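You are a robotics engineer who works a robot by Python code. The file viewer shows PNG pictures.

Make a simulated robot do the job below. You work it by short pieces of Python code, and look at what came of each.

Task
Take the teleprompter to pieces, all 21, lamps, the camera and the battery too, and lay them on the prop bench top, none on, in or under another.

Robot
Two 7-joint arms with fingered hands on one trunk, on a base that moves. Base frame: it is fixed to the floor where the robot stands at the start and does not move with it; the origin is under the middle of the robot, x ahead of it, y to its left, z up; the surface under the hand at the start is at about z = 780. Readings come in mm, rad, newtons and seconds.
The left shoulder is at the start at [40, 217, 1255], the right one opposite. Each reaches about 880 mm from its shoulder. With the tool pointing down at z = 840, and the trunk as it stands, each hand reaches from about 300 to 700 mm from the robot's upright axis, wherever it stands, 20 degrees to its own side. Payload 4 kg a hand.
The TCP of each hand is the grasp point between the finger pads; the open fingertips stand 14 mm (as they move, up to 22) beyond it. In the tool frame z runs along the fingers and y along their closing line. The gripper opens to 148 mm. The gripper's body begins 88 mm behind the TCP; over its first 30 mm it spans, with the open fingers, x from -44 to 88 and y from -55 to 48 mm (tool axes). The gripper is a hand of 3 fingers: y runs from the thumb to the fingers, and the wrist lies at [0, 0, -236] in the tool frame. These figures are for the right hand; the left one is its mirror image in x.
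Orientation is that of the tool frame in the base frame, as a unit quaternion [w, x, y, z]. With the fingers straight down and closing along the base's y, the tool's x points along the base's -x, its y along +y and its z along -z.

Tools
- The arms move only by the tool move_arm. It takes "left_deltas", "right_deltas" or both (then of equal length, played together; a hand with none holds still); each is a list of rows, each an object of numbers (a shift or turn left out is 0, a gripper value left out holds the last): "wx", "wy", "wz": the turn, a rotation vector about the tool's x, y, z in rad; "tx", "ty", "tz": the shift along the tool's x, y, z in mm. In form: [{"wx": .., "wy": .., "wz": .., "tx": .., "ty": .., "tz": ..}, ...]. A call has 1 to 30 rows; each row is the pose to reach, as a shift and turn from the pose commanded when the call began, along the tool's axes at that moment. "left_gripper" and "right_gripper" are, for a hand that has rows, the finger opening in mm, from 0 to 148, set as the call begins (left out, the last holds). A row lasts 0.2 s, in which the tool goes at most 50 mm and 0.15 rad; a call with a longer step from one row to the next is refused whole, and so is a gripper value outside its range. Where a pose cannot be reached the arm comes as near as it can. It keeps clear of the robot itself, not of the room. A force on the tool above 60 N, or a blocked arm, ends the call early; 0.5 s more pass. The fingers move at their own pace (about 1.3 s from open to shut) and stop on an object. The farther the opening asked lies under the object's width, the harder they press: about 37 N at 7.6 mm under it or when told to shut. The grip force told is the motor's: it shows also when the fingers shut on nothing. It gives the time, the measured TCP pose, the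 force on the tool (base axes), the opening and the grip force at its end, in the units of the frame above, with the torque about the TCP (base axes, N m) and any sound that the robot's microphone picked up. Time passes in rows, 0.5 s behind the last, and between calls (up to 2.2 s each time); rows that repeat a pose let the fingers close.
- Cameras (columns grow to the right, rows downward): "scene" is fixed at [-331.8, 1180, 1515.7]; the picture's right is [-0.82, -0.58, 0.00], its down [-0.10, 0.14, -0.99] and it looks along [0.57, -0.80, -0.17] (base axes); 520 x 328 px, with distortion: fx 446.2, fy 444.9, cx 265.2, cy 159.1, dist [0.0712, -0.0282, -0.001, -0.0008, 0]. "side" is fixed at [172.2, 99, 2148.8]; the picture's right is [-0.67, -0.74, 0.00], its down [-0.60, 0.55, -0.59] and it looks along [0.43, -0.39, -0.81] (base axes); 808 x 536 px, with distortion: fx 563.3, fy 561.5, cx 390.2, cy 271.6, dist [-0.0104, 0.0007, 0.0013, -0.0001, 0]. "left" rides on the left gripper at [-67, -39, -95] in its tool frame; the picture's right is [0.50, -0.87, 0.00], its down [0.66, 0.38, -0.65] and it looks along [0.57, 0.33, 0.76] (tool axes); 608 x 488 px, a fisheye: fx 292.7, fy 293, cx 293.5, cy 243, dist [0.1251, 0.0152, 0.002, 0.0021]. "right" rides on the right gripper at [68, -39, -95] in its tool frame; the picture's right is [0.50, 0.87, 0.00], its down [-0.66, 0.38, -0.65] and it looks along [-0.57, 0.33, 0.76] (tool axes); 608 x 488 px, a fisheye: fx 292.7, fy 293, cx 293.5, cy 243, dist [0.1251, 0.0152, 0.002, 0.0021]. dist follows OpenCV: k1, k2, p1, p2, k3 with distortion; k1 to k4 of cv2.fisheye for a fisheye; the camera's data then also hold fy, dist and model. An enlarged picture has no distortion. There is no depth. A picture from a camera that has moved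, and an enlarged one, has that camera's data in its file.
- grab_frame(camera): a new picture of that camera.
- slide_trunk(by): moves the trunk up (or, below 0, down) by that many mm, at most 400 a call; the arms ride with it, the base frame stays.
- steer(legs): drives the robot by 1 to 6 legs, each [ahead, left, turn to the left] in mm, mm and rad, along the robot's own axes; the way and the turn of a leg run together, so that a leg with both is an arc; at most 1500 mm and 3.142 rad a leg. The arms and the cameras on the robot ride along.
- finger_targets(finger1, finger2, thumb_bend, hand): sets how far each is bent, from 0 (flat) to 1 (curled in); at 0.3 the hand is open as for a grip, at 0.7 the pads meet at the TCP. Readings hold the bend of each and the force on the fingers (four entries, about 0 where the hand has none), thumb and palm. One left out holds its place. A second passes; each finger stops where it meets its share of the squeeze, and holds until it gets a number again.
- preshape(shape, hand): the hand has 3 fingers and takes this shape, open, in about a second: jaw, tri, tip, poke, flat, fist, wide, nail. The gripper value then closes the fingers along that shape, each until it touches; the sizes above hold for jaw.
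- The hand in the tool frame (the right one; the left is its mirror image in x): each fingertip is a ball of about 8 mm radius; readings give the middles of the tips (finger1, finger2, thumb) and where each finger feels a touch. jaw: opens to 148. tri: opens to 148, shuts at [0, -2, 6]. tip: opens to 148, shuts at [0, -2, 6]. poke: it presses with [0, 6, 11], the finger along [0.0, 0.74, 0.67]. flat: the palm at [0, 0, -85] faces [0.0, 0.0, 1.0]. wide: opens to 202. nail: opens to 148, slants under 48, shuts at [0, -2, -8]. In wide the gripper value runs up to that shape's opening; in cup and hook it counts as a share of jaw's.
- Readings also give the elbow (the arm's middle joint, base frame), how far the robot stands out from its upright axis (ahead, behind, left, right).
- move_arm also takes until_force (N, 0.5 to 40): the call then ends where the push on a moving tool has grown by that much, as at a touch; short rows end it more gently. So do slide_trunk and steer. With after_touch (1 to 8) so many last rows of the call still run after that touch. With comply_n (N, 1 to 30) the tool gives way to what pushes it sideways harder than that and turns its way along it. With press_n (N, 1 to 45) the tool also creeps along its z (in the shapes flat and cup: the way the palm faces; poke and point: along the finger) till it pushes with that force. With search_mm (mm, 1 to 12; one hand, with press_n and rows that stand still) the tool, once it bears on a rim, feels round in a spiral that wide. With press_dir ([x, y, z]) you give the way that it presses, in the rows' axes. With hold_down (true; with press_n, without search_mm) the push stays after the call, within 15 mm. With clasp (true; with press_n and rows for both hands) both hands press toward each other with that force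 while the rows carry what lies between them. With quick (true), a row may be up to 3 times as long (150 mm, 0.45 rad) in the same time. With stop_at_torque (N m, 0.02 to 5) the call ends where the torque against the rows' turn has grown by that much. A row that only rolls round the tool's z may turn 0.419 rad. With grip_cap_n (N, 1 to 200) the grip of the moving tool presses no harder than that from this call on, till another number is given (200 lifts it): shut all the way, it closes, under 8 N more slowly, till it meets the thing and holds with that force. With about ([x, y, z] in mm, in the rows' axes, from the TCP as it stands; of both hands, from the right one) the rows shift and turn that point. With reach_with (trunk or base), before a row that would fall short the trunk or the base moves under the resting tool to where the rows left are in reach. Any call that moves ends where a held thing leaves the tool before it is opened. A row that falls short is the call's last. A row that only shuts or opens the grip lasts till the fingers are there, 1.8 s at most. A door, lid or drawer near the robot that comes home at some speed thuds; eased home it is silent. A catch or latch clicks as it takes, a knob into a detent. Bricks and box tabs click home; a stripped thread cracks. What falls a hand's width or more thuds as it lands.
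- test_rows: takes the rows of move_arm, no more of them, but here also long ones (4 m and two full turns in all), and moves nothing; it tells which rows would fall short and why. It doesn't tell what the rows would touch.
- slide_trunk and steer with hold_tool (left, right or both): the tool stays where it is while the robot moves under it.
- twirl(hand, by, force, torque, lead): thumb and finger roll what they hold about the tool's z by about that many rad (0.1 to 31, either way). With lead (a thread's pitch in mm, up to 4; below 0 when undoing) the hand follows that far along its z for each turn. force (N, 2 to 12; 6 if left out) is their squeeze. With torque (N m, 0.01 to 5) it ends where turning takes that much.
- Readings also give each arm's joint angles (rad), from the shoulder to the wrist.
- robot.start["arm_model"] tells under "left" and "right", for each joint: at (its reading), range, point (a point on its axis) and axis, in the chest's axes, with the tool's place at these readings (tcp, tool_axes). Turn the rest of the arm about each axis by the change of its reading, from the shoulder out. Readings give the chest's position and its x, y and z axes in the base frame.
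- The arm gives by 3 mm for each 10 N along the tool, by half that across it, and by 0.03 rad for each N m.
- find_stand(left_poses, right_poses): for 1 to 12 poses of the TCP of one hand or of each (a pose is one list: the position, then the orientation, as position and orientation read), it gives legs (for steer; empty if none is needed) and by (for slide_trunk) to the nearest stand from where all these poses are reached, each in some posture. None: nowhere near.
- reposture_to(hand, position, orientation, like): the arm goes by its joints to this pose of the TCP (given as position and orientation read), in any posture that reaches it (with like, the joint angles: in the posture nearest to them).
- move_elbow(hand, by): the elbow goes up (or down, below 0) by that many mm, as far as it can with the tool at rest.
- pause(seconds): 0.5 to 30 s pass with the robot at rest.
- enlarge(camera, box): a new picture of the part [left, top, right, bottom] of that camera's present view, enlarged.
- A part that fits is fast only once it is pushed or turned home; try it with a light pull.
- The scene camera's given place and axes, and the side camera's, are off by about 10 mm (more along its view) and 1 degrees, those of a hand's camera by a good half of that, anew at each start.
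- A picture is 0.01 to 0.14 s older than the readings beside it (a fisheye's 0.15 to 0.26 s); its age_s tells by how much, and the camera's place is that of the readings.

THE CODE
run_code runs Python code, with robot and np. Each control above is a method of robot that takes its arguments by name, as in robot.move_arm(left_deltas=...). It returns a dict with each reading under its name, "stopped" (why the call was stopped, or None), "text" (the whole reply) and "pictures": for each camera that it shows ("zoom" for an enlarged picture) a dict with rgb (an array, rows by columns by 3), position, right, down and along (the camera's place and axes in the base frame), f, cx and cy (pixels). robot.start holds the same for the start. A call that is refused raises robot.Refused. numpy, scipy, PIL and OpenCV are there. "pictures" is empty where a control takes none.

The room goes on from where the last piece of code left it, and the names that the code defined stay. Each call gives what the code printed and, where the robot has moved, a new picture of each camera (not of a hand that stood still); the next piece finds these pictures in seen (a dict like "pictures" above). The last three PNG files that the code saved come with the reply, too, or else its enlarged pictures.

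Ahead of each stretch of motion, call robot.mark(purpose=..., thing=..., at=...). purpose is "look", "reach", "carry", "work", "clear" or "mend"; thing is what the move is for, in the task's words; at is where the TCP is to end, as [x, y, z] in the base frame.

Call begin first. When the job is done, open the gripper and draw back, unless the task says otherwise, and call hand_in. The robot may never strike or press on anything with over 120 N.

Request:
begin()

```text
The code runs in /workdir/runs/start0.
time_s: 0.0
left_position: [452.8, -19.5, 1139.9]
left_orientation: [-0.001, 0.001, 1.0, 0.001]
left_force: [-0.5, 0.0, 0.6]
left_torque: [0.04, 0.0, -0.03]
left_opening: 147.9
left_gripper_force: 0.1
left_shape: jaw
left_bend: [0.3, 0.3, 0.3]
left_finger forces: [0.1, 0.0, 0.0, 0.0, 0.0, 0.1]
left_fingertips: [[-71.1, 41.7, 5.8], [71.7, 41.5, 6.0], [0.0, -82.3, 6.6]]
left_joint angles: [1.789, 0.183, -1.468, 1.646, -2.059, 2.091, -0.794]
left_elbow: [396.0, 253.8, 1338.2]
right_position: [362.0, -431.9, 1189.9]
right_orientation: [0.0, 0.001, 1.0, 0.001]
right_force: [-0.1, 0.3, 0.4]
right_torque: [0.02, -0.01, -0.01]
right_opening: 148.1
right_gripper_force: 0.1
right_shape: jaw
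right_bend: [0.3, 0.3, 0.3]
right_finger forces: [0.0, 0.0, 0.0, 0.0, 0.1, 0.1]
right_fingertips: [[71.1, 40.5, 5.5], [-71.5, 41.3, 6.2], [0.0, -81.9, 6.5]]
right_joint angles: [-0.225, 2.002, 0.445, 1.941, -1.742, 1.936, 1.464]
right_elbow: [102.9, -541.1, 1407.4]
trunk travel left (down, up): [-425.0, 81.0]
robot x, y, heading: [-3.1, 3.3, 0.003]
stands out: [547.0, 276.0, 308.0, 624.0]
chest position: [4.0, -2.2, 1253.3]
chest axes: [[1.0, 0.0, -0.0039], [0.0, 1.0, 0.0019], [0.0039, -0.0019, 1.0]]
at 0 s; pictures: scene, right, left, side
```

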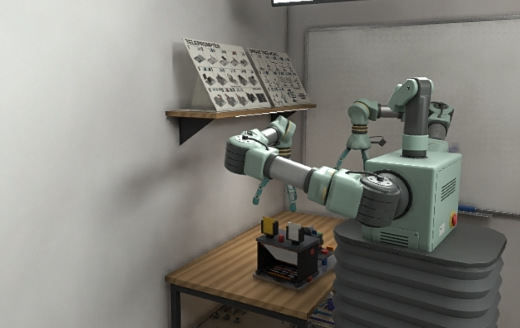

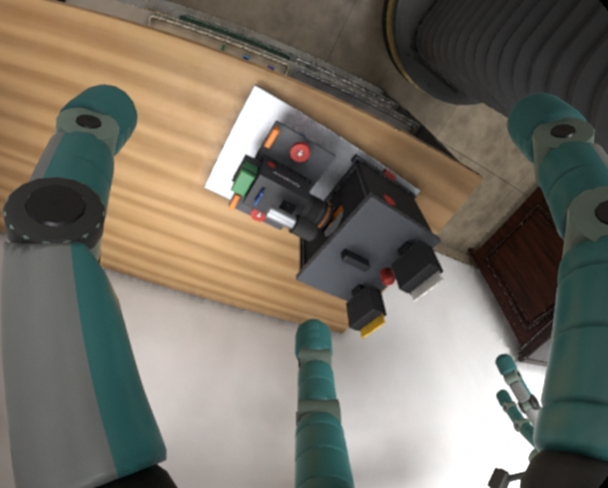

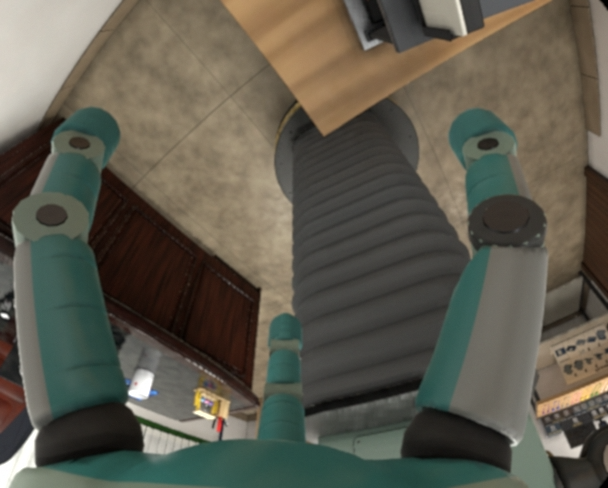

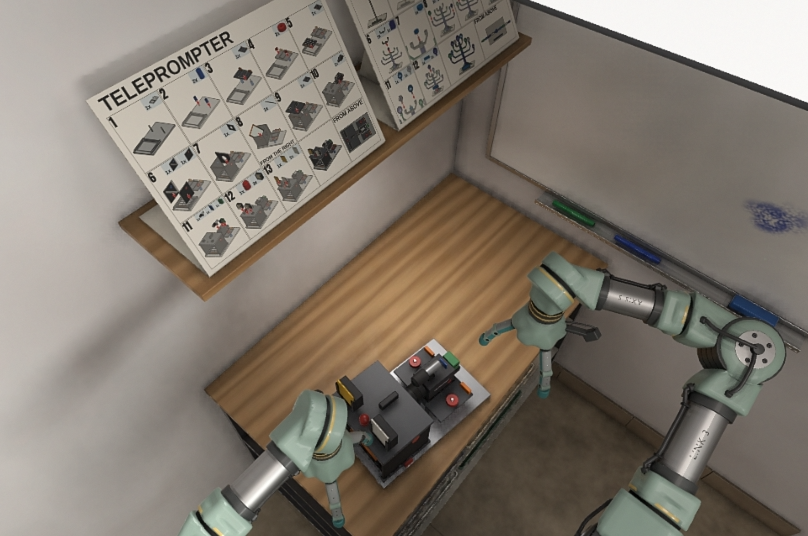

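```python
from PIL import Image
import os
print(os.getcwd())
def sv(p,name):
    Image.fromarray(np.asarray(p['rgb']).astype(np.uint8)).save(name)
def zoom(cam,box,name):
    r=robot.enlarge(camera=cam,box=box)
    p=r['pictures']['zoom']; sv(p,name); return p
print(robot.start.keys())
for k,p in robot.start['pictures'].items(): print(k,{a:b for a,b in p.items() if a!='rgb'})
z1=zoom('side',[80,0,400,290],'sheet.png')
z2=zoom('side',[320,325,500,500],'tp_side.png')
z3=zoom('scene',[240,200,345,300],'tp_scene.png')
print(z1['rgb'].shape,z2['rgb'].shape,z3['rgb'].shape)
print(robot.start['arm_model'])
```

```text
/workdir/runs/start0
dict_keys(['stopped', 'text', 'time_s', 'left_position', 'left_orientation', 'left_force', 'left_torque', 'left_opening', 'left_gripper_force', 'left_shape', 'left_bend', 'left_finger forces', 'left_fingertips', 'left_joint angles', 'left_elbow', 'right_position', 'right_orientation', 'right_force', 'right_torque', 'right_opening', 'right_gripper_force', 'right_shape', 'right_bend', 'right_finger forces', 'right_fingertips', 'right_joint angles', 'right_elbow', 'trunk travel left (down, up)', 'robot x, y, heading', 'stands out', 'chest position', 'chest axes', 'pictures', 'arm_model'])
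scene {'position': array([-331.8, 1180. , 1515.7]), 'right': array([-0.8153, -0.579 ,  0.    ]), 'down': array([-0.0991,  0.1395, -0.9853]), 'along': array([ 0.5705, -0.8033, -0.1711]), 'f': 446.2, 'cx': 265.2, 'cy': 159.1, 'fy': 444.9, 'dist': array([ 0.0712, -0.0282, -0.001 , -0.0008,  0.    ]), 'model': 'radial', 'age_s': 0.107}
right {'position': array([ 296.1, -470.7, 1285.1]), 'right': array([-4.988e-01,  8.667e-01,  6.000e-04]), 'down': array([0.656 , 0.3772, 0.6538]), 'along': array([ 0.5664,  0.3265, -0.7567]), 'f': 292.7, 'cx': 293.5, 'cy': 243.0, 'fy': 293.0, 'dist': array([0.1251, 0.0152, 0.002 , 0.0021]), 'model': 'fisheye', 'age_s': 0.16}
left {'position': array([ 519.3,  -59.2, 1233.6]), 'right': array([-0.4998, -0.8662, -0.0009]), 'down': array([-0.6549,  0.3772,  0.6548]), 'along': array([-0.5669,  0.3278, -0.7558]), 'f': 292.7, 'cx': 293.5, 'cy': 243.0, 'fy': 293.0, 'dist': array([0.1251, 0.0152, 0.002 , 0.0021]), 'model': 'fisheye', 'age_s': 0.243}
side {'position': array([ 172.2,   99. , 2148.8]), 'right': array([-0.6721, -0.7404,  0.    ]), 'down': array([-0.6005,  0.5451, -0.5851]), 'along': array([ 0.4332, -0.3932, -0.811 ]), 'f': 563.3, 'cx': 390.2, 'cy': 271.6, 'fy': 561.5, 'dist': array([-0.0104,  0.0007,  0.0013, -0.0001,  0.    ]), 'model': 'radial', 'age_s': 0.112}
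(539, 808, 3) (539, 808, 3) (327, 520, 3)
{'left': {'at': [1.78809, 0.18343, -1.46712, 1.64602, -2.06001, 2.09108, -0.79482], 'range': [[-1.15192, 2.96706], [-0.40143, 2.56563], [-2.56563, 2.56563], [0.03491, 2.51327], [-2.86234, 2.86234], [-2.86234, 2.86234], [-3.00197, 3.00197]], 'point': [[35.1, 148.8, 0.7], [35.1, 219.0, 0.5], [140.2, 239.0, 24.1], [390.1, 256.4, 83.5], [426.5, 171.8, 101.5], [441.9, -15.0, 125.3], [442.3, -15.1, 70.3]], 'axis': [[0.0, -1.0, 0.0019], [-0.2194, 0.0019, 0.9756], [-0.9593, -0.1828, -0.2154], [0.2367, -0.1037, -0.966], [-0.0817, 0.9887, -0.1261], [0.6029, 0.6198, 0.5024], [-0.0067, 0.003, 1.0]], 'slides': [False, False, False, False, False, False, False], 'tcp': [443.5, -15.7, -110.4], 'tool_axes': [[-1.0, -0.0004, -0.0067], [-0.0003, 1.0, -0.003], [0.0067, -0.003, -1.0]]}, 'right': {'at': [-0.2248, 2.00119, 0.44506, 1.94133, -1.74131, 1.93609, 1.46363], 'range': [[-1.15192, 2.96706], [-0.40143, 2.56563], [-2.56563, 2.56563], [0.03491, 2.51327], [-2.86234, 2.86234], [-2.86234, 2.86234], [-3.00197, 3.00197]], 'point': [[35.1, -144.0, 1.2], [35.1, -214.1, 1.4], [45.2, -313.6, 46.2], [97.6, -540.3, 156.3], [187.8, -519.7, 171.8], [351.7, -425.9, 176.1], [352.1, -426.0, 121.1]], 'axis': [[0.0, -1.0, 0.0019], [-0.9757, 0.0004, 0.2191], [0.0914, -0.908, 0.4089], [-0.2403, 0.3784, 0.8939], [0.8677, 0.4965, 0.0231], [0.098, 0.8594, -0.5018], [0.0078, -0.0028, -1.0]], 'slides': [False, False, False, False, False, False, False], 'tcp': [353.5, -426.5, -59.5], 'tool_axes': [[-1.0, 0.0017, -0.0078], [0.0017, 1.0, -0.0027], [0.0078, -0.0028, -1.0]]}}
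at 0 s; pictures: sheet.png, tp_side.png, tp_scene.png
```

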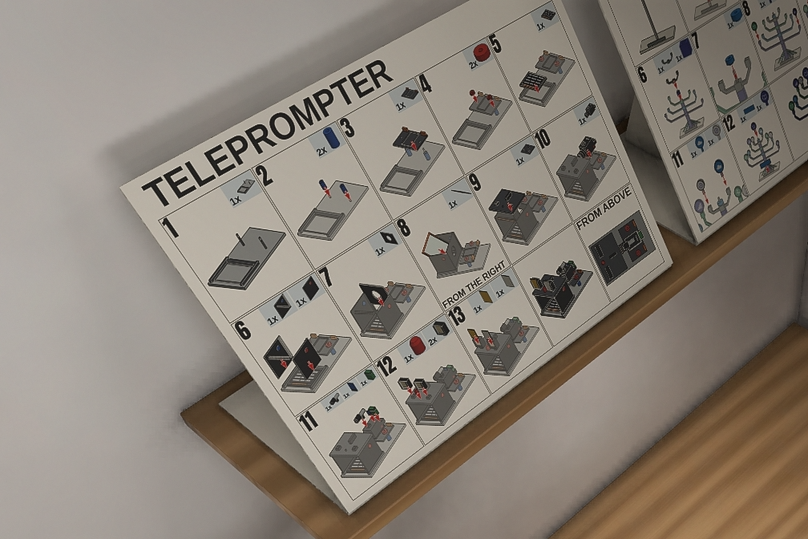

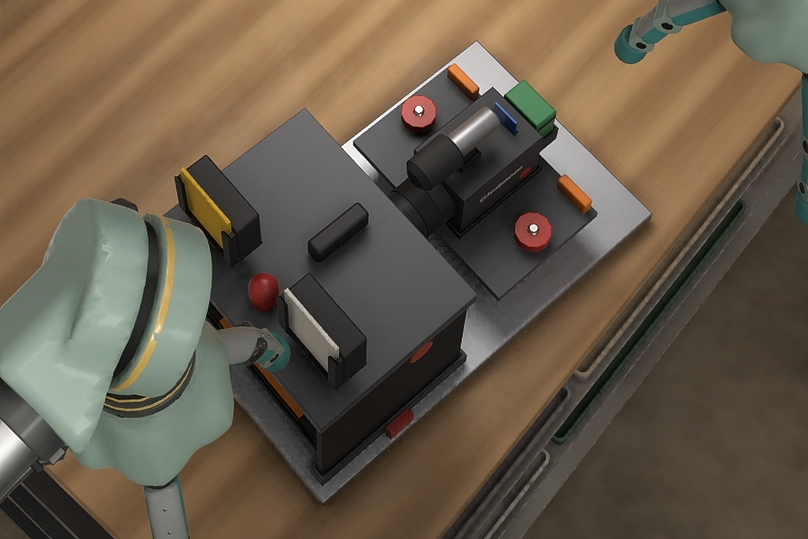

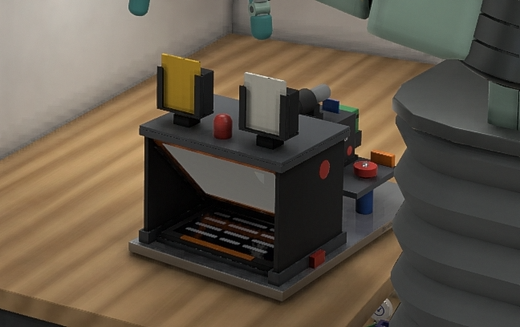

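```python
zoom('side',[125,75,225,175],'s1.png')
zoom('side',[190,35,290,135],'s2.png')
zoom('side',[250,0,350,100],'s3.png')
```

```text
at 0 s; pictures: s1.png, s2.png, s3.png
```

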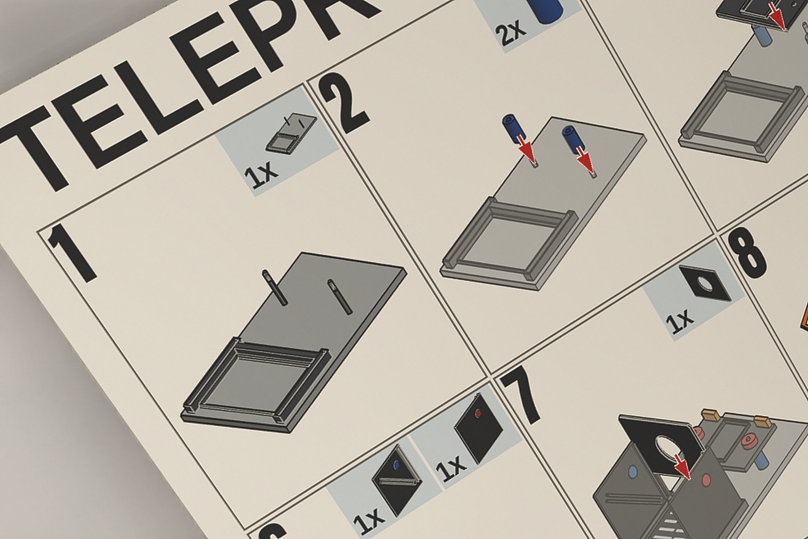

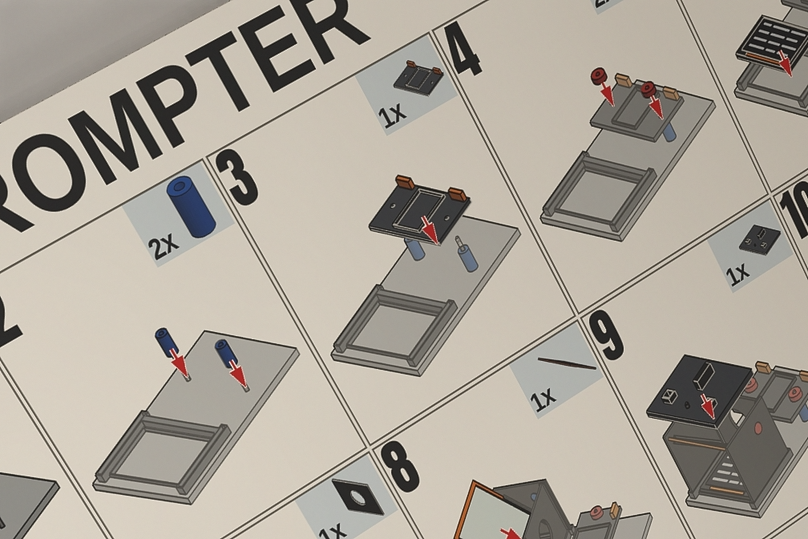

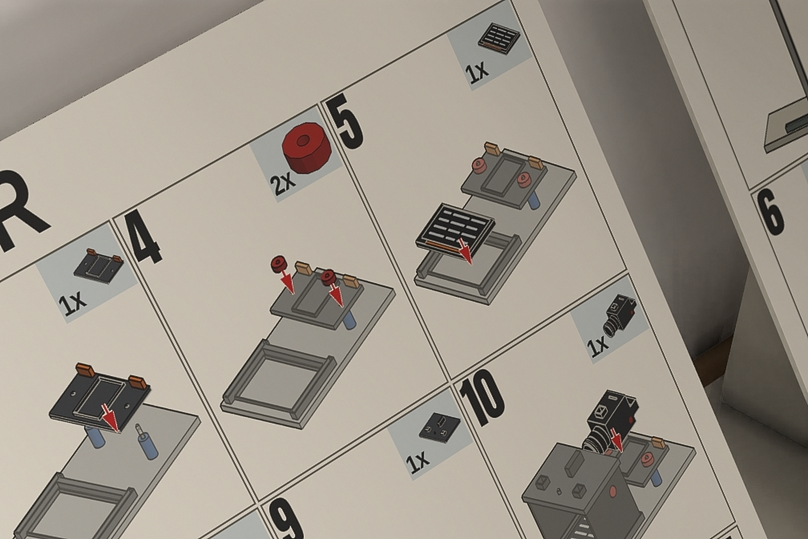

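```python
zoom('side',[150,135,260,215],'s4.png')
zoom('side',[230,85,330,175],'s5.png')
zoom('side',[290,55,390,165],'s6.png')
```

```text
at 0 s; pictures: s4.png, s5.png, s6.png
```

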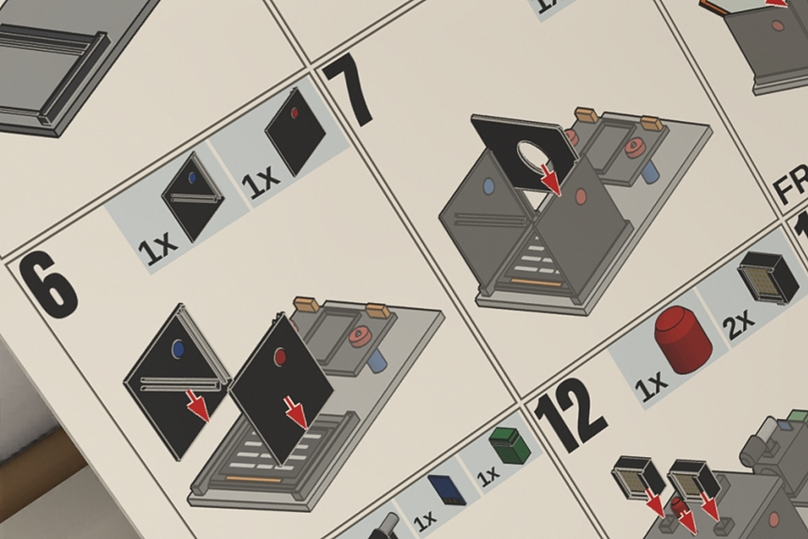

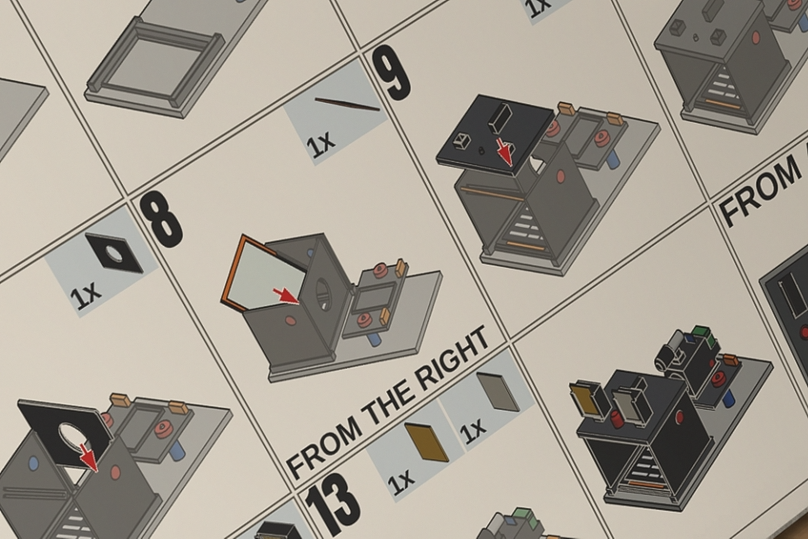

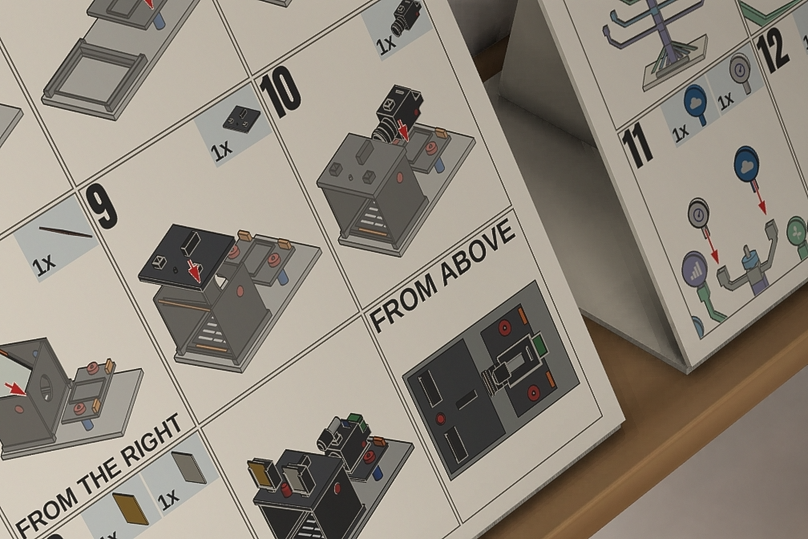

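```python
zoom('side',[175,195,265,270],'s7.png')
zoom('side',[225,165,315,240],'s8.png')
zoom('side',[270,125,360,205],'s9.png')
```

```text
at 0 s; pictures: s7.png, s8.png, s9.png
```

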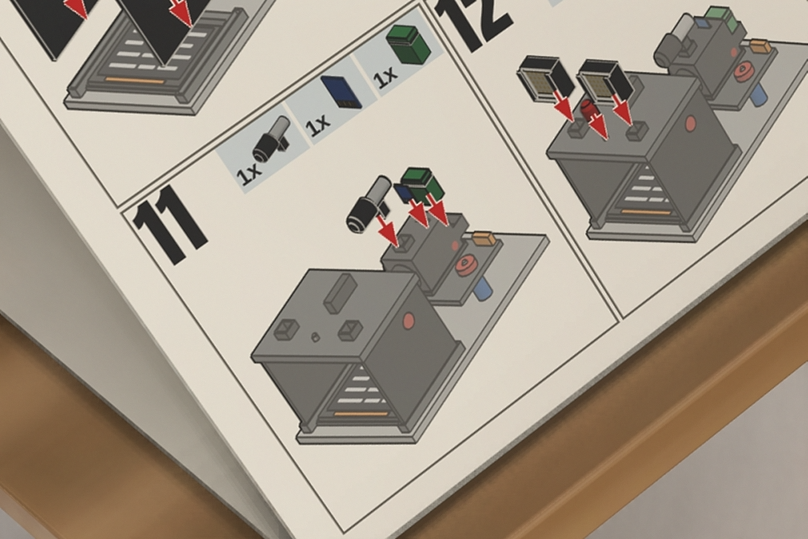

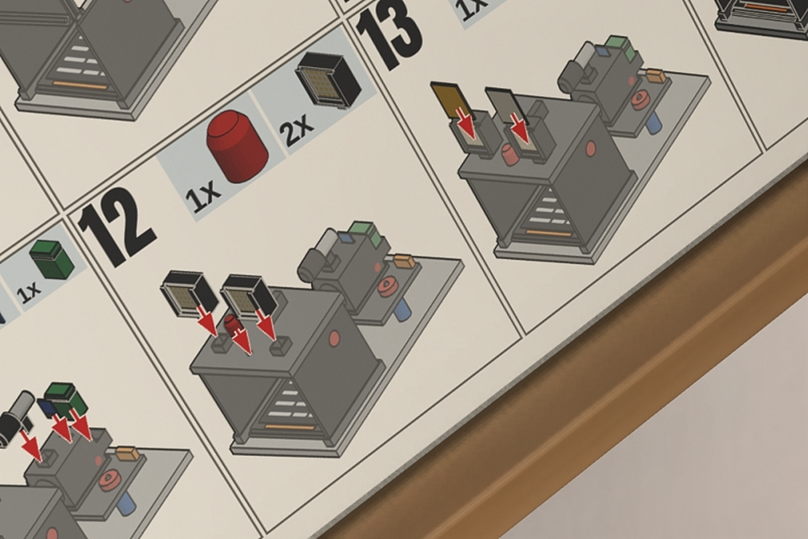

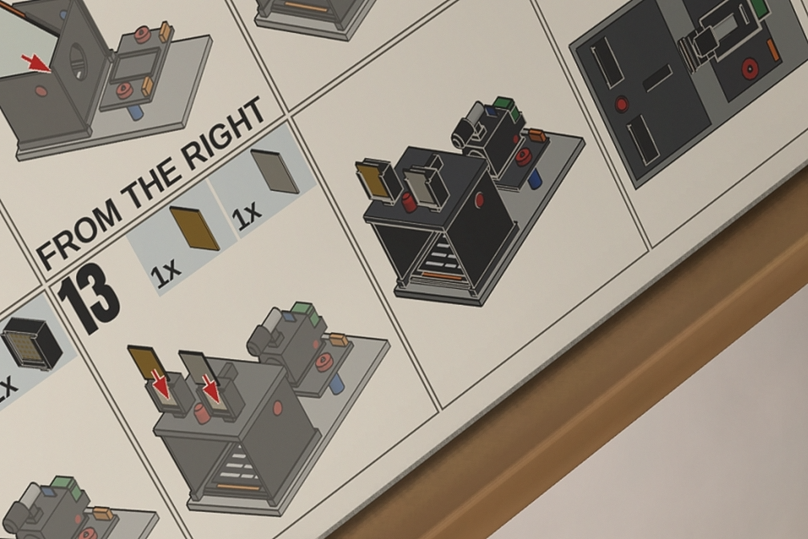

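```python
zoom('side',[375,430,450,490],'a1.png')
zoom('scene',[280,250,330,295],'a2.png')
zoom('right',[330,130,450,250],'a3.png')
```

```text
at 0 s; pictures: a1.png, a2.png, a3.png
```

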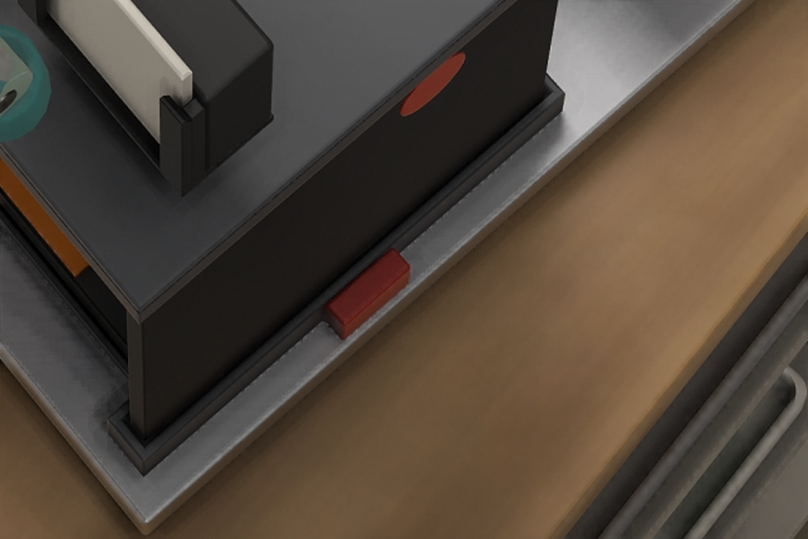

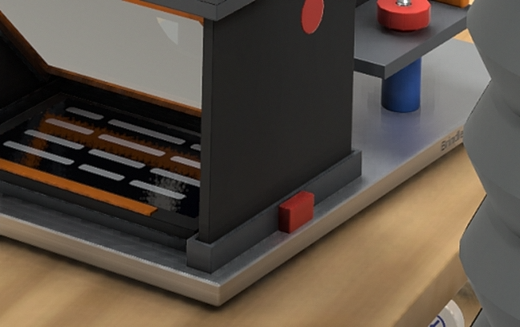

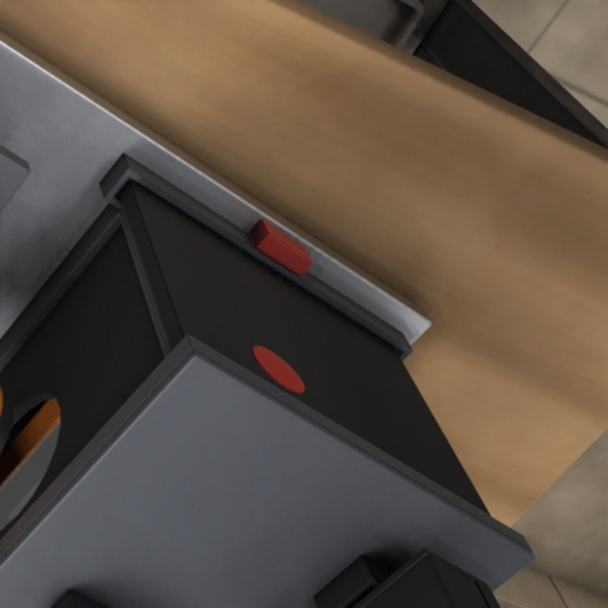

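```python
zoom('right',[200,80,360,250],'a4.png')
zoom('right',[300,190,460,345],'a5.png')
zoom('left',[330,0,500,80],'a6.png')
```

```text
at 0 s; pictures: a4.png, a5.png, a6.png
```

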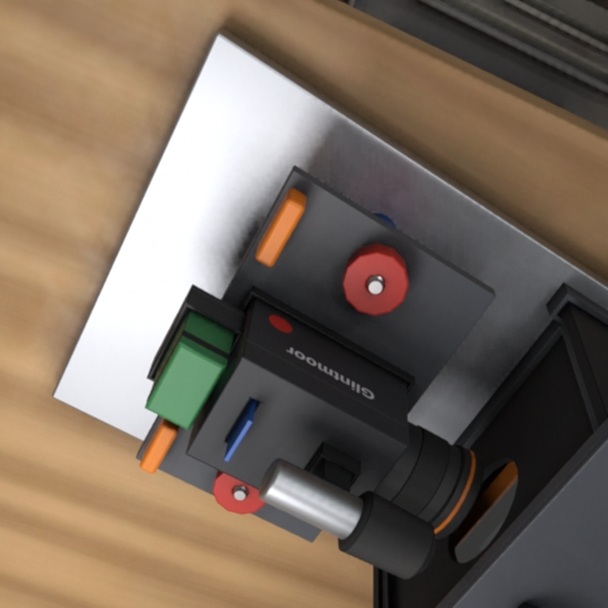

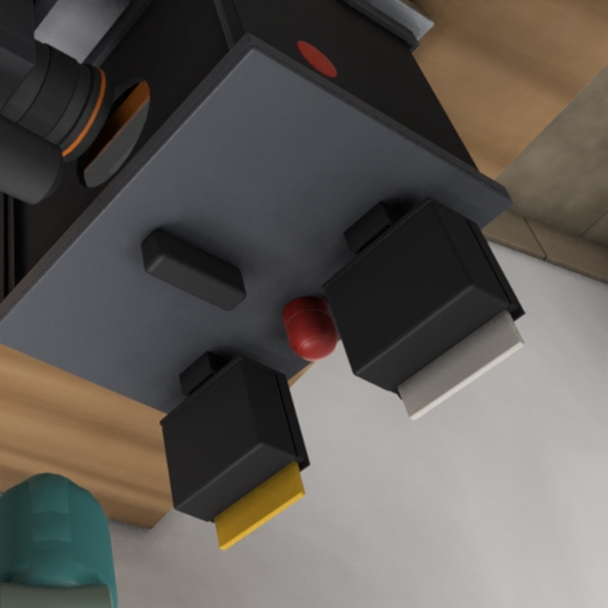

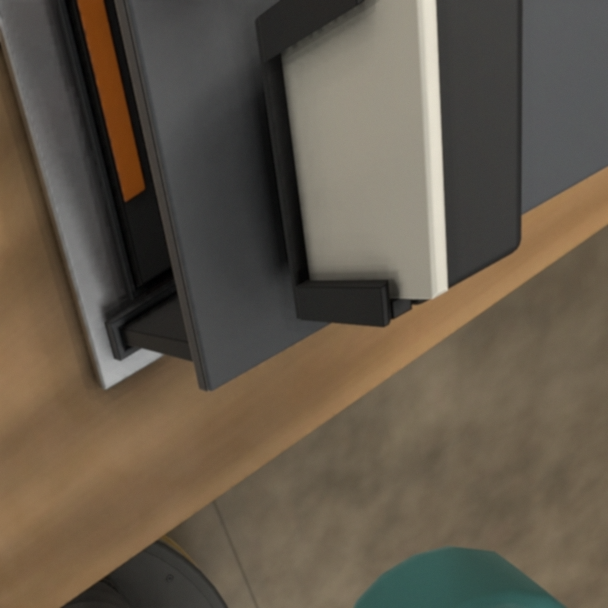

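```python
import cv2, pickle, copy
from scipy.spatial.transform import Rotation as Rot
from scipy.optimize import least_squares
P={}
LAST=dict(robot.start)
def q2R(q): return Rot.from_quat([q[1],q[2],q[3],q[0]]).as_matrix()
def R2q(R):
    q=Rot.from_matrix(R).as_quat(); return [q[3],q[0],q[1],q[2]]
def store(p,name,cam):
    p=dict(p); p['cam']=cam
    if cam in('left','right'):
        p['tp']=np.array(LAST[cam+'_position'],float); p['tR']=q2R(LAST[cam+'_orientation'])
    P[name]=p; return p
def grid(rgb,step=50):
    im=np.ascontiguousarray(np.asarray(rgb).astype(np.uint8)).copy()
    h,w=im.shape[:2]
    for x in range(0,w,step):
        cv2.line(im,(x,0),(x,6),(0,255,0),1)
        if x%100==0: cv2.putText(im,str(x),(x+2,16),0,0.35,(0,255,0),1)
    for y in range(0,h,step):
        cv2.line(im,(0,y),(6,y),(0,255,0),1)
        if y%100==0: cv2.putText(im,str(y),(8,y+4),0,0.35,(0,255,0),1)
    return im
def zoom(cam,box,name,gamma=1.0,save=True):
    r=robot.enlarge(camera=cam,box=[int(b) for b in box])
    p=store(r['pictures']['zoom'],name,cam)
    if save:
        im=(255*(np.asarray(p['rgb'])/255.)**gamma)
        Image.fromarray(grid(im)).save(name+'.png')
    return p
for k,p in robot.start['pictures'].items(): store(p,k+'0',k)
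a=zoom('side',[320,325,500,500],'S1',0.7)
print({k:v for k,v in a.items() if k!='rgb'})
b=zoom('right',[195,75,455,345],'R1',0.7)
print({k:v for k,v in b.items() if k!='rgb'})
c=zoom('scene',[235,205,350,295],'C1',0.7)
```

```text
{'position': array([ 172.2,   99. , 2148.8]), 'right': array([-0.6721, -0.7404,  0.    ]), 'down': array([-0.6005,  0.5451, -0.5851]), 'along': array([ 0.4332, -0.3932, -0.811 ]), 'f': 1727.1, 'cx': 343.1, 'cy': -164.4, 'age_s': 0.112, 'cam': 'side'}
{'position': array([ 296.1, -470.7, 1285.1]), 'right': array([-4.988e-01,  8.667e-01,  6.000e-04]), 'down': array([0.656 , 0.3772, 0.6538]), 'along': array([ 0.5664,  0.3265, -0.7567]), 'f': 584.1, 'cx': 226.7, 'cy': 384.9, 'age_s': 0.16, 'cam': 'right', 'tp': array([ 362. , -431.9, 1189.9]), 'tR': array([[-9.999980e-01,  1.999996e-03,  1.999996e-06],
       [ 1.999996e-03,  9.999960e-01,  1.999996e-03],
       [ 1.999996e-06,  1.999996e-03, -9.999980e-01]])}
at 0 s; pictures: S1.png, R1.png, C1.png
```

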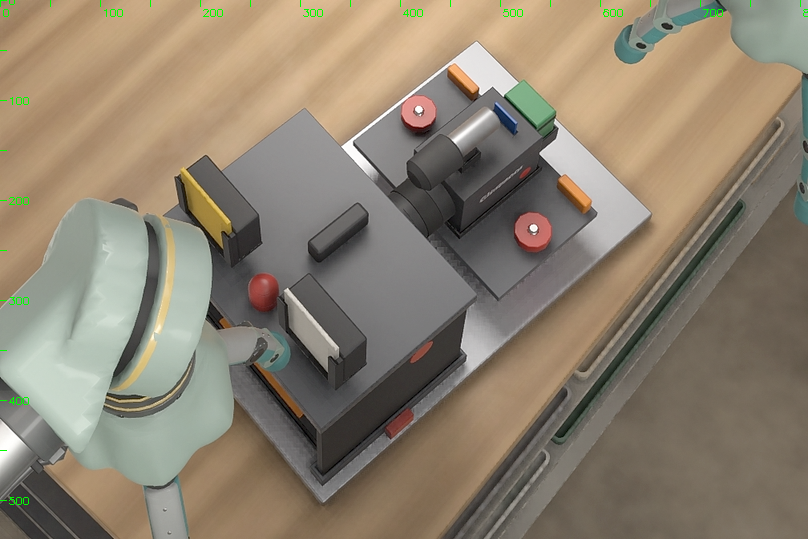

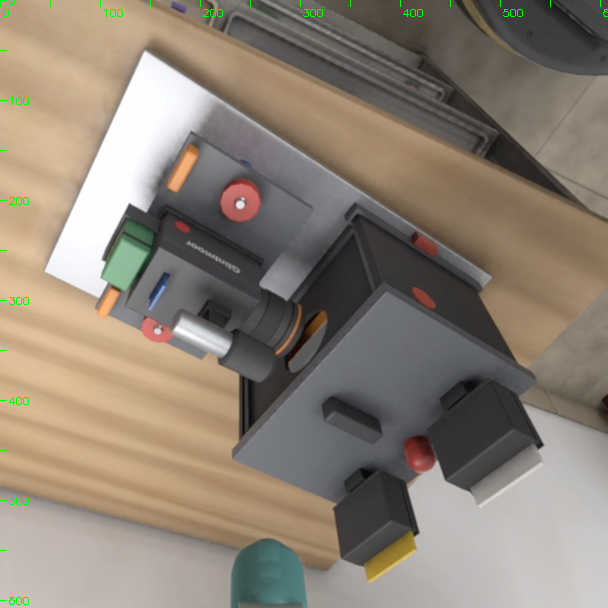

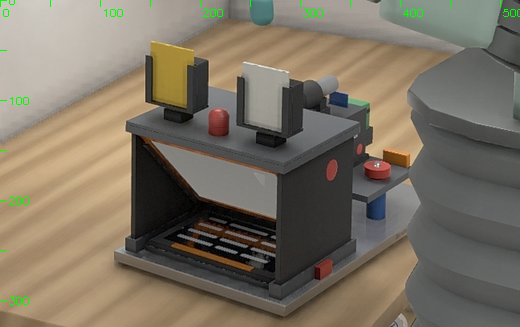

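```python
CORR={}  # cam -> (rotvec in camera axes, shift in camera axes)
def campose(p):
    R=np.array([p['right'],p['down'],p['along']],float).T
    U,_,Vt=np.linalg.svd(R); R=U@Vt
    c=np.array(p['position'],float)
    if p['cam'] in CORR:
        w,t=CORR[p['cam']]
        c=c+R@t; R=R@Rot.from_rotvec(w).as_matrix()
    return R,c
def undist(p,u,v):
    if 'model' in p:
        K=np.array([[p['f'],0,p['cx']],[0,p['fy'],p['cy']],[0,0,1.]])
        pt=np.array([[[u,v]]],float)
        if p['model']=='fisheye': o=cv2.fisheye.undistortPoints(pt,K,np.array(p['dist'],float))
        else: o=cv2.undistortPoints(pt,K,np.array(p['dist'],float))
        return o[0,0]
    return np.array([(u-p['cx'])/p['f'],(v-p['cy'])/p['f']])
def ray(n,u,v):
    p=P[n]; R,c=campose(p); x=undist(p,u,v)
    d=R@np.array([x[0],x[1],1.]); return c,d/np.linalg.norm(d)
def proj(n,X):
    p=P[n]; R,c=campose(p); X=np.atleast_2d(np.array(X,float)); Y=(X-c)@R
    if 'model' in p:
        K=np.array([[p['f'],0,p['cx']],[0,p['fy'],p['cy']],[0,0,1.]])
        if p['model']=='fisheye':
            r=np.hypot(Y[:,0],Y[:,1])+1e-12; th=np.arctan2(r,Y[:,2]); k=p['dist']
            td=th*(1+k[0]*th**2+k[1]*th**4+k[2]*th**6+k[3]*th**8)
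            return np.c_[p['f']*td*Y[:,0]/r+p['cx'],p['fy']*td*Y[:,1]/r+p['cy']]
        o,_=cv2.projectPoints(Y,np.zeros(3),np.zeros(3),K,np.array(p['dist'],float)); return o[:,0]
    return np.c_[p['f']*Y[:,0]/Y[:,2]+p['cx'],p['f']*Y[:,1]/Y[:,2]+p['cy']]
def tri(*obs):
    A=np.zeros((3,3));b=np.zeros(3)
    for n,u,v in obs:
        c,d=ray(n,u,v); M=np.eye(3)-np.outer(d,d); A+=M; b+=M@c
    X=np.linalg.solve(A,b)
    e=[float(np.linalg.norm(np.cross(X-ray(*o)[0],ray(*o)[1]))) for o in obs]
    return X,np.round(e,1)
def onz(n,u,v,z):
    c,d=ray(n,u,v); return c+d*(z-c[2])/d[2]
np.set_printoptions(precision=1,suppress=True,linewidth=160)
OBS={
'base_nr':[('S1',651,215),('R1',146,50)],
'base_fr':[('S1',477,42),('R1',46,270)],
'base_nl':[('S1',323,498),('R1',491,277),('C1',285,309)],
'roof_nr':[('S1',476,298),('R1',387,292),('C1',359,122)],
'roof_fr':[('S1',305,109),('R1',233,455)],
'roof_nl':[('S1',319,429),('R1',536,380),('C1',281,164)],
'stud_n':[('S1',534,229),('R1',240,204),('C1',377,163)],
'stud_f':[('S1',419,110),('R1',158,331)],
'plate_nl':[('S1',498,296),('R1',312,207),('C1',367,194)],
'plate_nr':[('S1',597,211),('R1',192,132)],
'reddot':[('S1',422,351),('R1',423,298),('C1',332,169)],
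'white_n':[('S1',339,349),('R1',542,461),('C1',289,72)],
'white_f':[('S1',287,288),('R1',480,505),('C1',243,62)],
'yel_n':[('S1',231,223),('R1',416,548),('C1',193,49)],
'yel_f':[('S1',183,168),('R1',368,580),('C1',152,41)],
}
for k,o in OBS.items(): print(k,*tri(*o))
for u,v in [(205,389),(452,173),(610,265),(395,535)]: print(onz('side0',u,v,780))
for u,v in [(323,135)]: print(onz('left0',u,v,780))
for u,v in [(482,178),(341,333)]: print(onz('right0',u,v,780))
```

```text
base_nr [ 417.5 -475.7  811.8] [12.7 12.7]
base_fr [ 638.3 -486.   791.5] [12.1 12.1]
base_nl [ 433.9 -115.8  789.5] [20.9 17.7 10.1]
roof_nr [ 440.  -271.2  931.1] [15.1 12.9  7.1]
roof_fr [ 632.1 -281.4  943.6] [11.7 11.7]
roof_nl [ 443.8 -122.   934.3] [17.4 15.1  9.8]
stud_n [ 469.5 -372.6  844.5] [14.9 13.6  5.6]
stud_f [ 600.2 -376.6  862.7] [11.4 11.4]
plate_nl [ 450.3 -316.6  831.5] [16.2 16.   6.5]
plate_nr [ 439.3 -426.2  855.4] [13.8 13.8]
reddot [ 444.7 -223.5  895. ] [17.  14.4  8.2]
white_n [ 455.  -150.7 1019.3] [16.5 13.7 10.7]
white_f [ 509.6 -151.7 1019.3] [17.2 13.8 10.8]
yel_n [ 572.3 -154.3 1019.7] [15.8 12.4  9.7]
yel_f [ 627.2 -156.4 1018.4] [15.4 11.8 10.1]
[947.8  46.8 780. ]
[ 1071.  -1003.5   780. ]
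[  474.7 -1074.3   780. ]
[355.9 -82.3 780. ]
[352.3 -16.6 780. ]
[323.7  -1.6 780. ]
[929.1  70.2 780. ]
at 0 s; pictures: none, as the robot has not moved
```

```python
def tips(h,r=None):
    r=r or LAST
    return np.array(r[h+'_position'])+np.array(r[h+'_fingertips'])@q2R(r[h+'_orientation']).T
def overlay(n,pts=None,segs=None,gamma=0.7,out=None,col=(0,255,0)):
    im=grid(255*(np.asarray(P[n]['rgb'])/255.)**gamma)
    if pts is not None:
        for u,v in proj(n,pts):
            if abs(u)<5000 and abs(v)<5000: cv2.drawMarker(im,(int(round(u)),int(round(v))),(255,0,255),cv2.MARKER_CROSS,9,1)
    if segs is not None:
        R,c=campose(P[n])
        for a,b in segs:
            pts_=np.linspace(a,b,8)
            if ((pts_-c)@R)[:,2].min()<5: continue
            q=proj(n,pts_)
            if np.abs(q).max()<5000: cv2.polylines(im,[np.round(q*16).astype(np.int32)],False,col,1,cv2.LINE_AA,4)
    Image.fromarray(im).save((out or n)+'.png')
T=np.vstack([tips('left'),tips('right')])
zoom('side',[465,245,615,405],'S2',save=False); overlay('S2',T)
zoom('side',[260,385,400,535],'S3',save=False); overlay('S3',T)
zoom('scene',[215,95,395,220],'C2',save=False); overlay('C2',T)
print(T)
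```

```text
[[ 524.    22.1 1134. ]
 [ 381.2   22.2 1134.1]
 [ 452.6 -101.8 1133.1]
 [ 291.  -391.2 1184.5]
 [ 433.6 -390.7 1183.8]
 [ 361.8 -513.8 1183.2]]
at 0 s; pictures: S2.png, S3.png, C2.png
```

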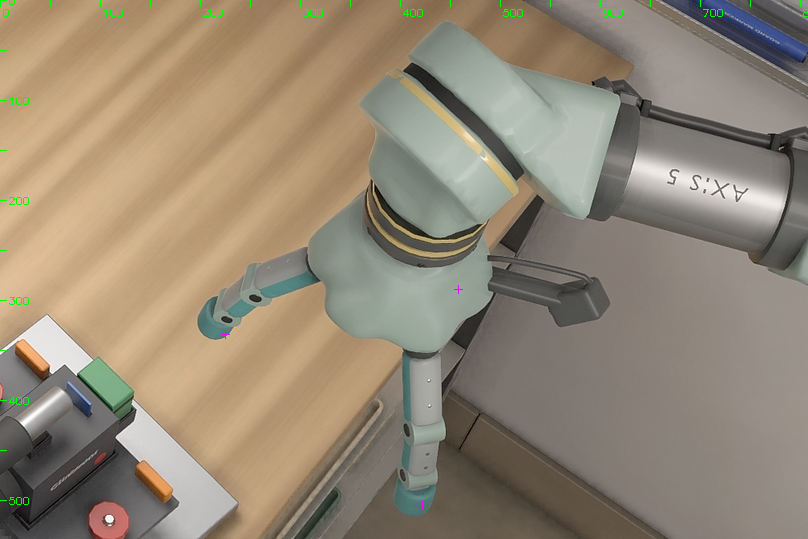

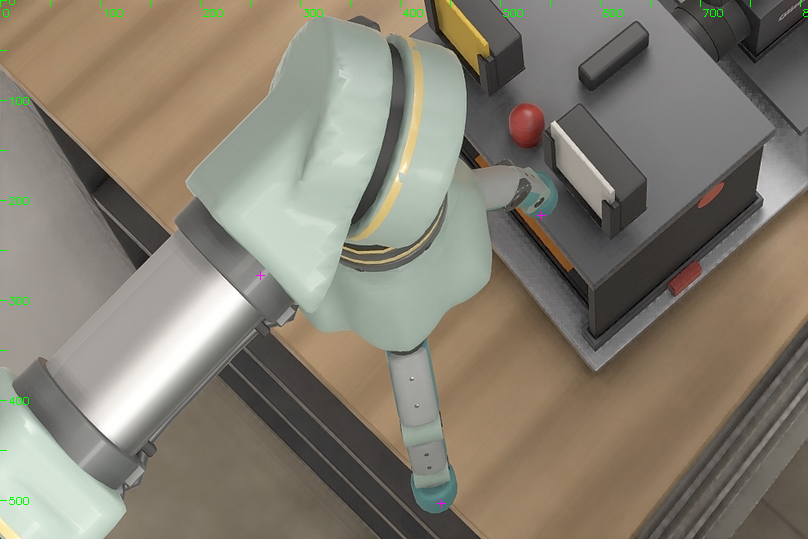

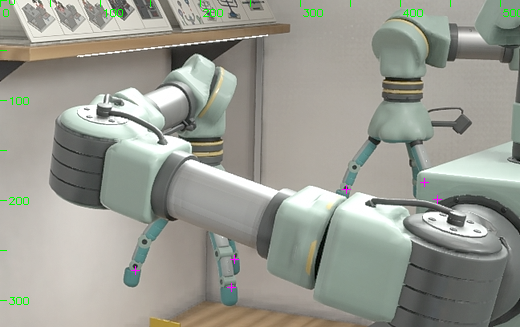

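```python
for n in ['S2','S3','C2','left0','right0']: print(n,proj(n,T).tolist())
overlay('right0',T,gamma=1); overlay('left0',T,gamma=1)
print({k:v for k,v in P['S3'].items() if k!='rgb'})
zoom('side',[300,400,400,535],'S3b',save=False); overlay('S3b',T)
```

```text
S2 [[-435.7632097214115, 728.9965808262334], [-266.01879430894553, 942.4924539675712], [-172.25130156588645, 672.9421173116182], [421.92564339199464, 504.78700615310146], [225.30857435995236, 333.788315704973], [457.87424683282904, 289.47481859808096]]
S3 [[260.10422752059867, 275.06227811901664], [441.15234764664126, 502.77537485320585], [541.1640520011659, 215.27500783189288], [1174.9087242218175, 35.92202770080479], [965.1984333327464, -146.46389276921906], [1213.2512349801518, -193.72833636177342]]
C2 [[135.1599114656607, 269.7284841664822], [230.77554140455476, 287.3787365568487], [234.240764953312, 258.78231733121766], [436.8418240686377, 199.37959861768624], [346.3981886195327, 189.0278781409243], [423.83322689826036, 182.21899507179813]]
left0 [[102.98611732614583, 144.2923139139461], [291.34840348834445, 332.33911689376225], [477.873946593456, 142.75402971407595], [866.8153847338864, 231.7356117788242], [1020.8206450356041, 19.003927316518343], [1016.3216054312312, 87.82637388223489]]
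right0 [[488.01567563315257, 390.0192006752985], [569.6808693208129, 345.77344681986824], [485.5733220922201, 356.39032497541325], [480.91421970778026, 140.00714904527206], [294.5650060648298, 329.18600794032295], [110.39784580522524, 139.27601337252548]]
{'position': array([ 172.2,   99. , 2148.8]), 'right': array([-0.7, -0.7,  0. ]), 'down': array([-0.6,  0.5, -0.6]), 'along': array([ 0.4, -0.4, -0.8]), 'f': 2013.3, 'cx': 619.4, 'cy': -406.7, 'age_s': 0.112, 'cam': 'side'}
at 0 s; pictures: right0.png, left0.png, S3b.png
```

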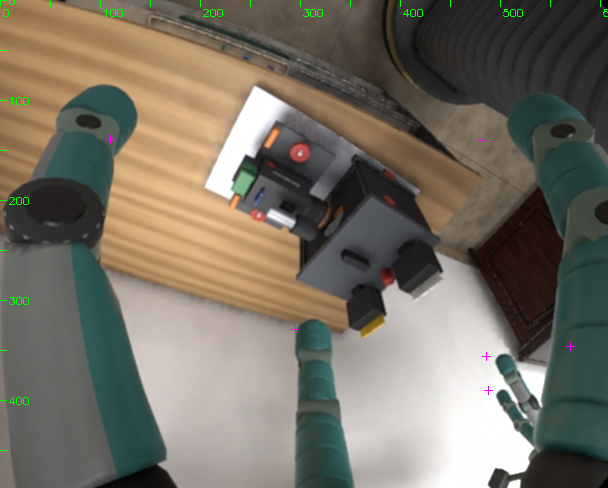

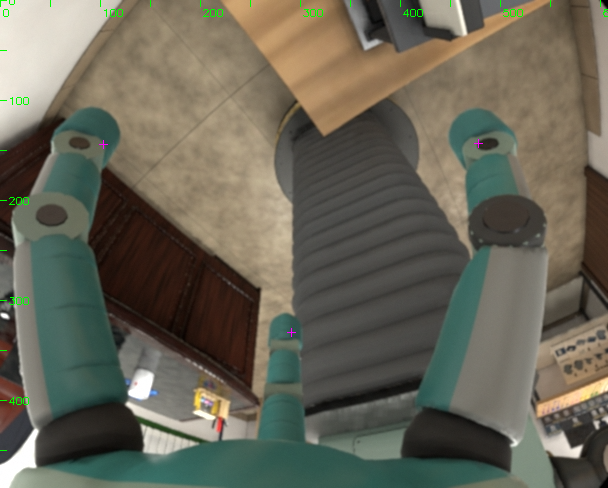

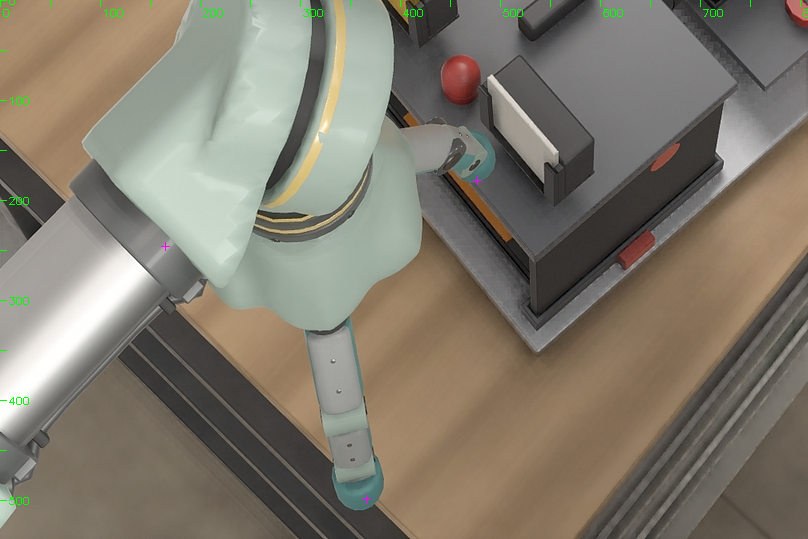

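```python
def montage(items,out,gamma=0.7,size=268,cols=3):
    # items: (name, cam, u,v, half) in raw pixels; stores each crop as its own pinhole picture
    tiles=[]
    for name,cam,u,v,h in items:
        p=zoom(cam,[u-h,v-h,u+h,v+h],name,save=False)
        im=np.asarray(p['rgb']); H,W=im.shape[:2]; s=min(H,W); x0=(W-s)//2; y0=(H-s)//2
        k=size/s
        im=cv2.resize(im[y0:y0+s,x0:x0+s],(size,size),interpolation=cv2.INTER_AREA)
        p['rgb']=im; p['f']*=k; p['cx']=(p['cx']-x0+.5)*k-.5; p['cy']=(p['cy']-y0+.5)*k-.5
        t=grid(255*(im/255.)**gamma); cv2.putText(t,name,(4,size-6),0,0.45,(255,255,0),1); tiles.append(t)
    while len(tiles)%cols: tiles.append(np.zeros_like(tiles[0]))
    Image.fromarray(np.vstack([np.hstack(tiles[i:i+cols]) for i in range(0,len(tiles),cols)])).save(out+'.png')
montage([('rt_th','right',97,130,60),('rt_f2','right',314,350,40),('rt_f1','right',545,135,60),
         ('lt_f1','left',85,145,60),('lt_f2','left',285,340,40),('lt_th','left',485,145,60)],'m1',size=300)
montage([('sr_f2','side',487,338,18),('sr_f1','side',545,392,18),('sl_th','side',366,438,18),
         ('sl_f2','side',338,518,16),('cl_f1','scene',256,198,14),('cl_f2','scene',292,204,14)],'m2',size=300)
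```

```text
at 0 s; pictures: m1.png, m2.png
```

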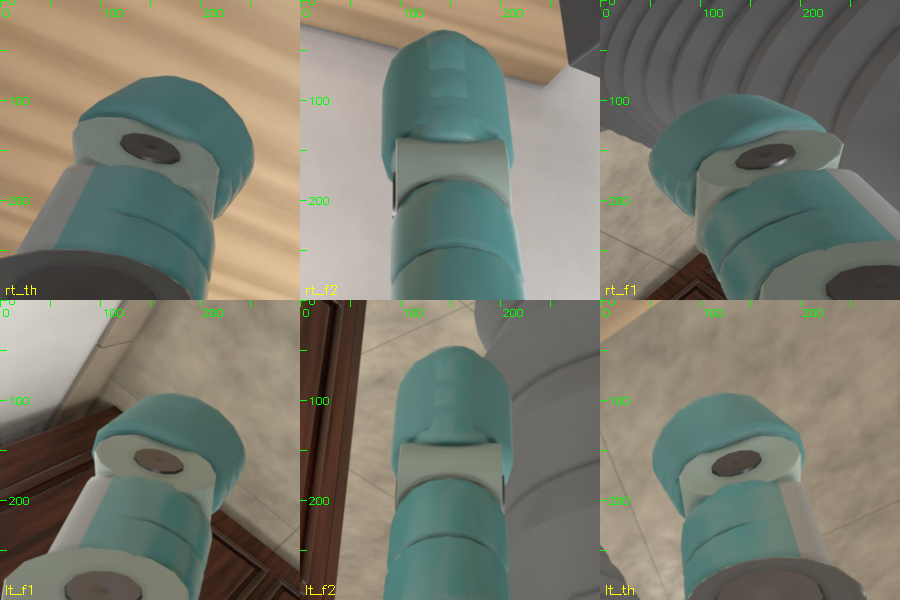

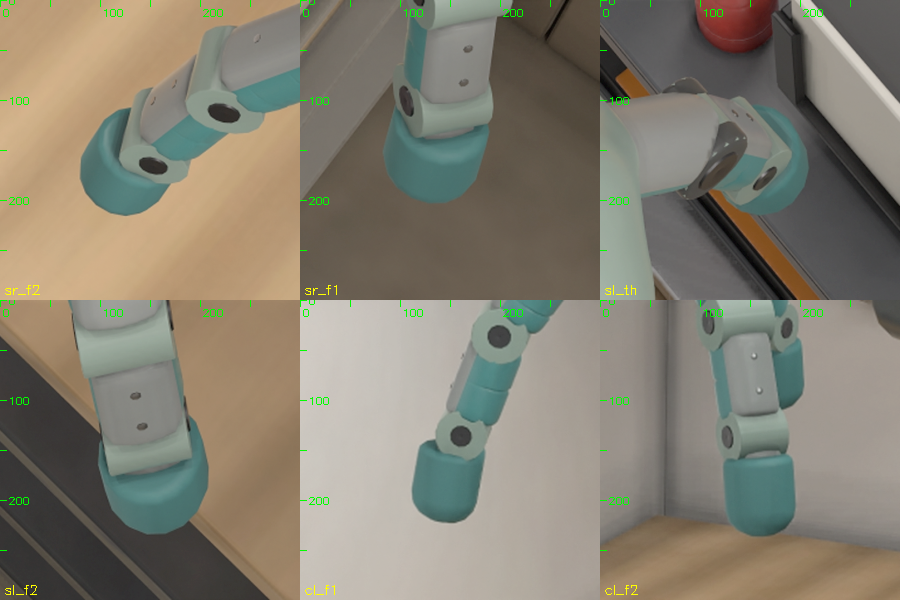

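```python
def rawuv(n,u,v):
    c,d=ray(n,u,v); return proj(P[n]['cam']+'0',c+d*500)[0]
its=[]
for k in ['base_nr','base_fr','base_nl','roof_nr','roof_fr','roof_nl','stud_n','stud_f','white_n']:
    for n,u,v in OBS[k]:
        cam=P[n]['cam']; uu,vv=rawuv(n,u,v); its.append((cam[:2]+'_'+k,cam,int(round(uu)),int(round(vv)),{'side':14,'right':20,'scene':12}[cam]))
montage([i for i in its if i[1]=='side'],'m1',size=200,cols=5)
montage([i for i in its if i[1]=='right'],'m2',size=200,cols=5)
montage([i for i in its if i[1]=='scene']+[('le_base_nl','left',364,50,20),('le_roof_nl','left',398,52,20),('le_white_n','left',461,33,20),('le_bench','left',323,135,20),('ri_bench','right',482,178,20)],'m3',size=200,cols=5)
```

```text
at 0 s; pictures: m1.png, m2.png, m3.png
```

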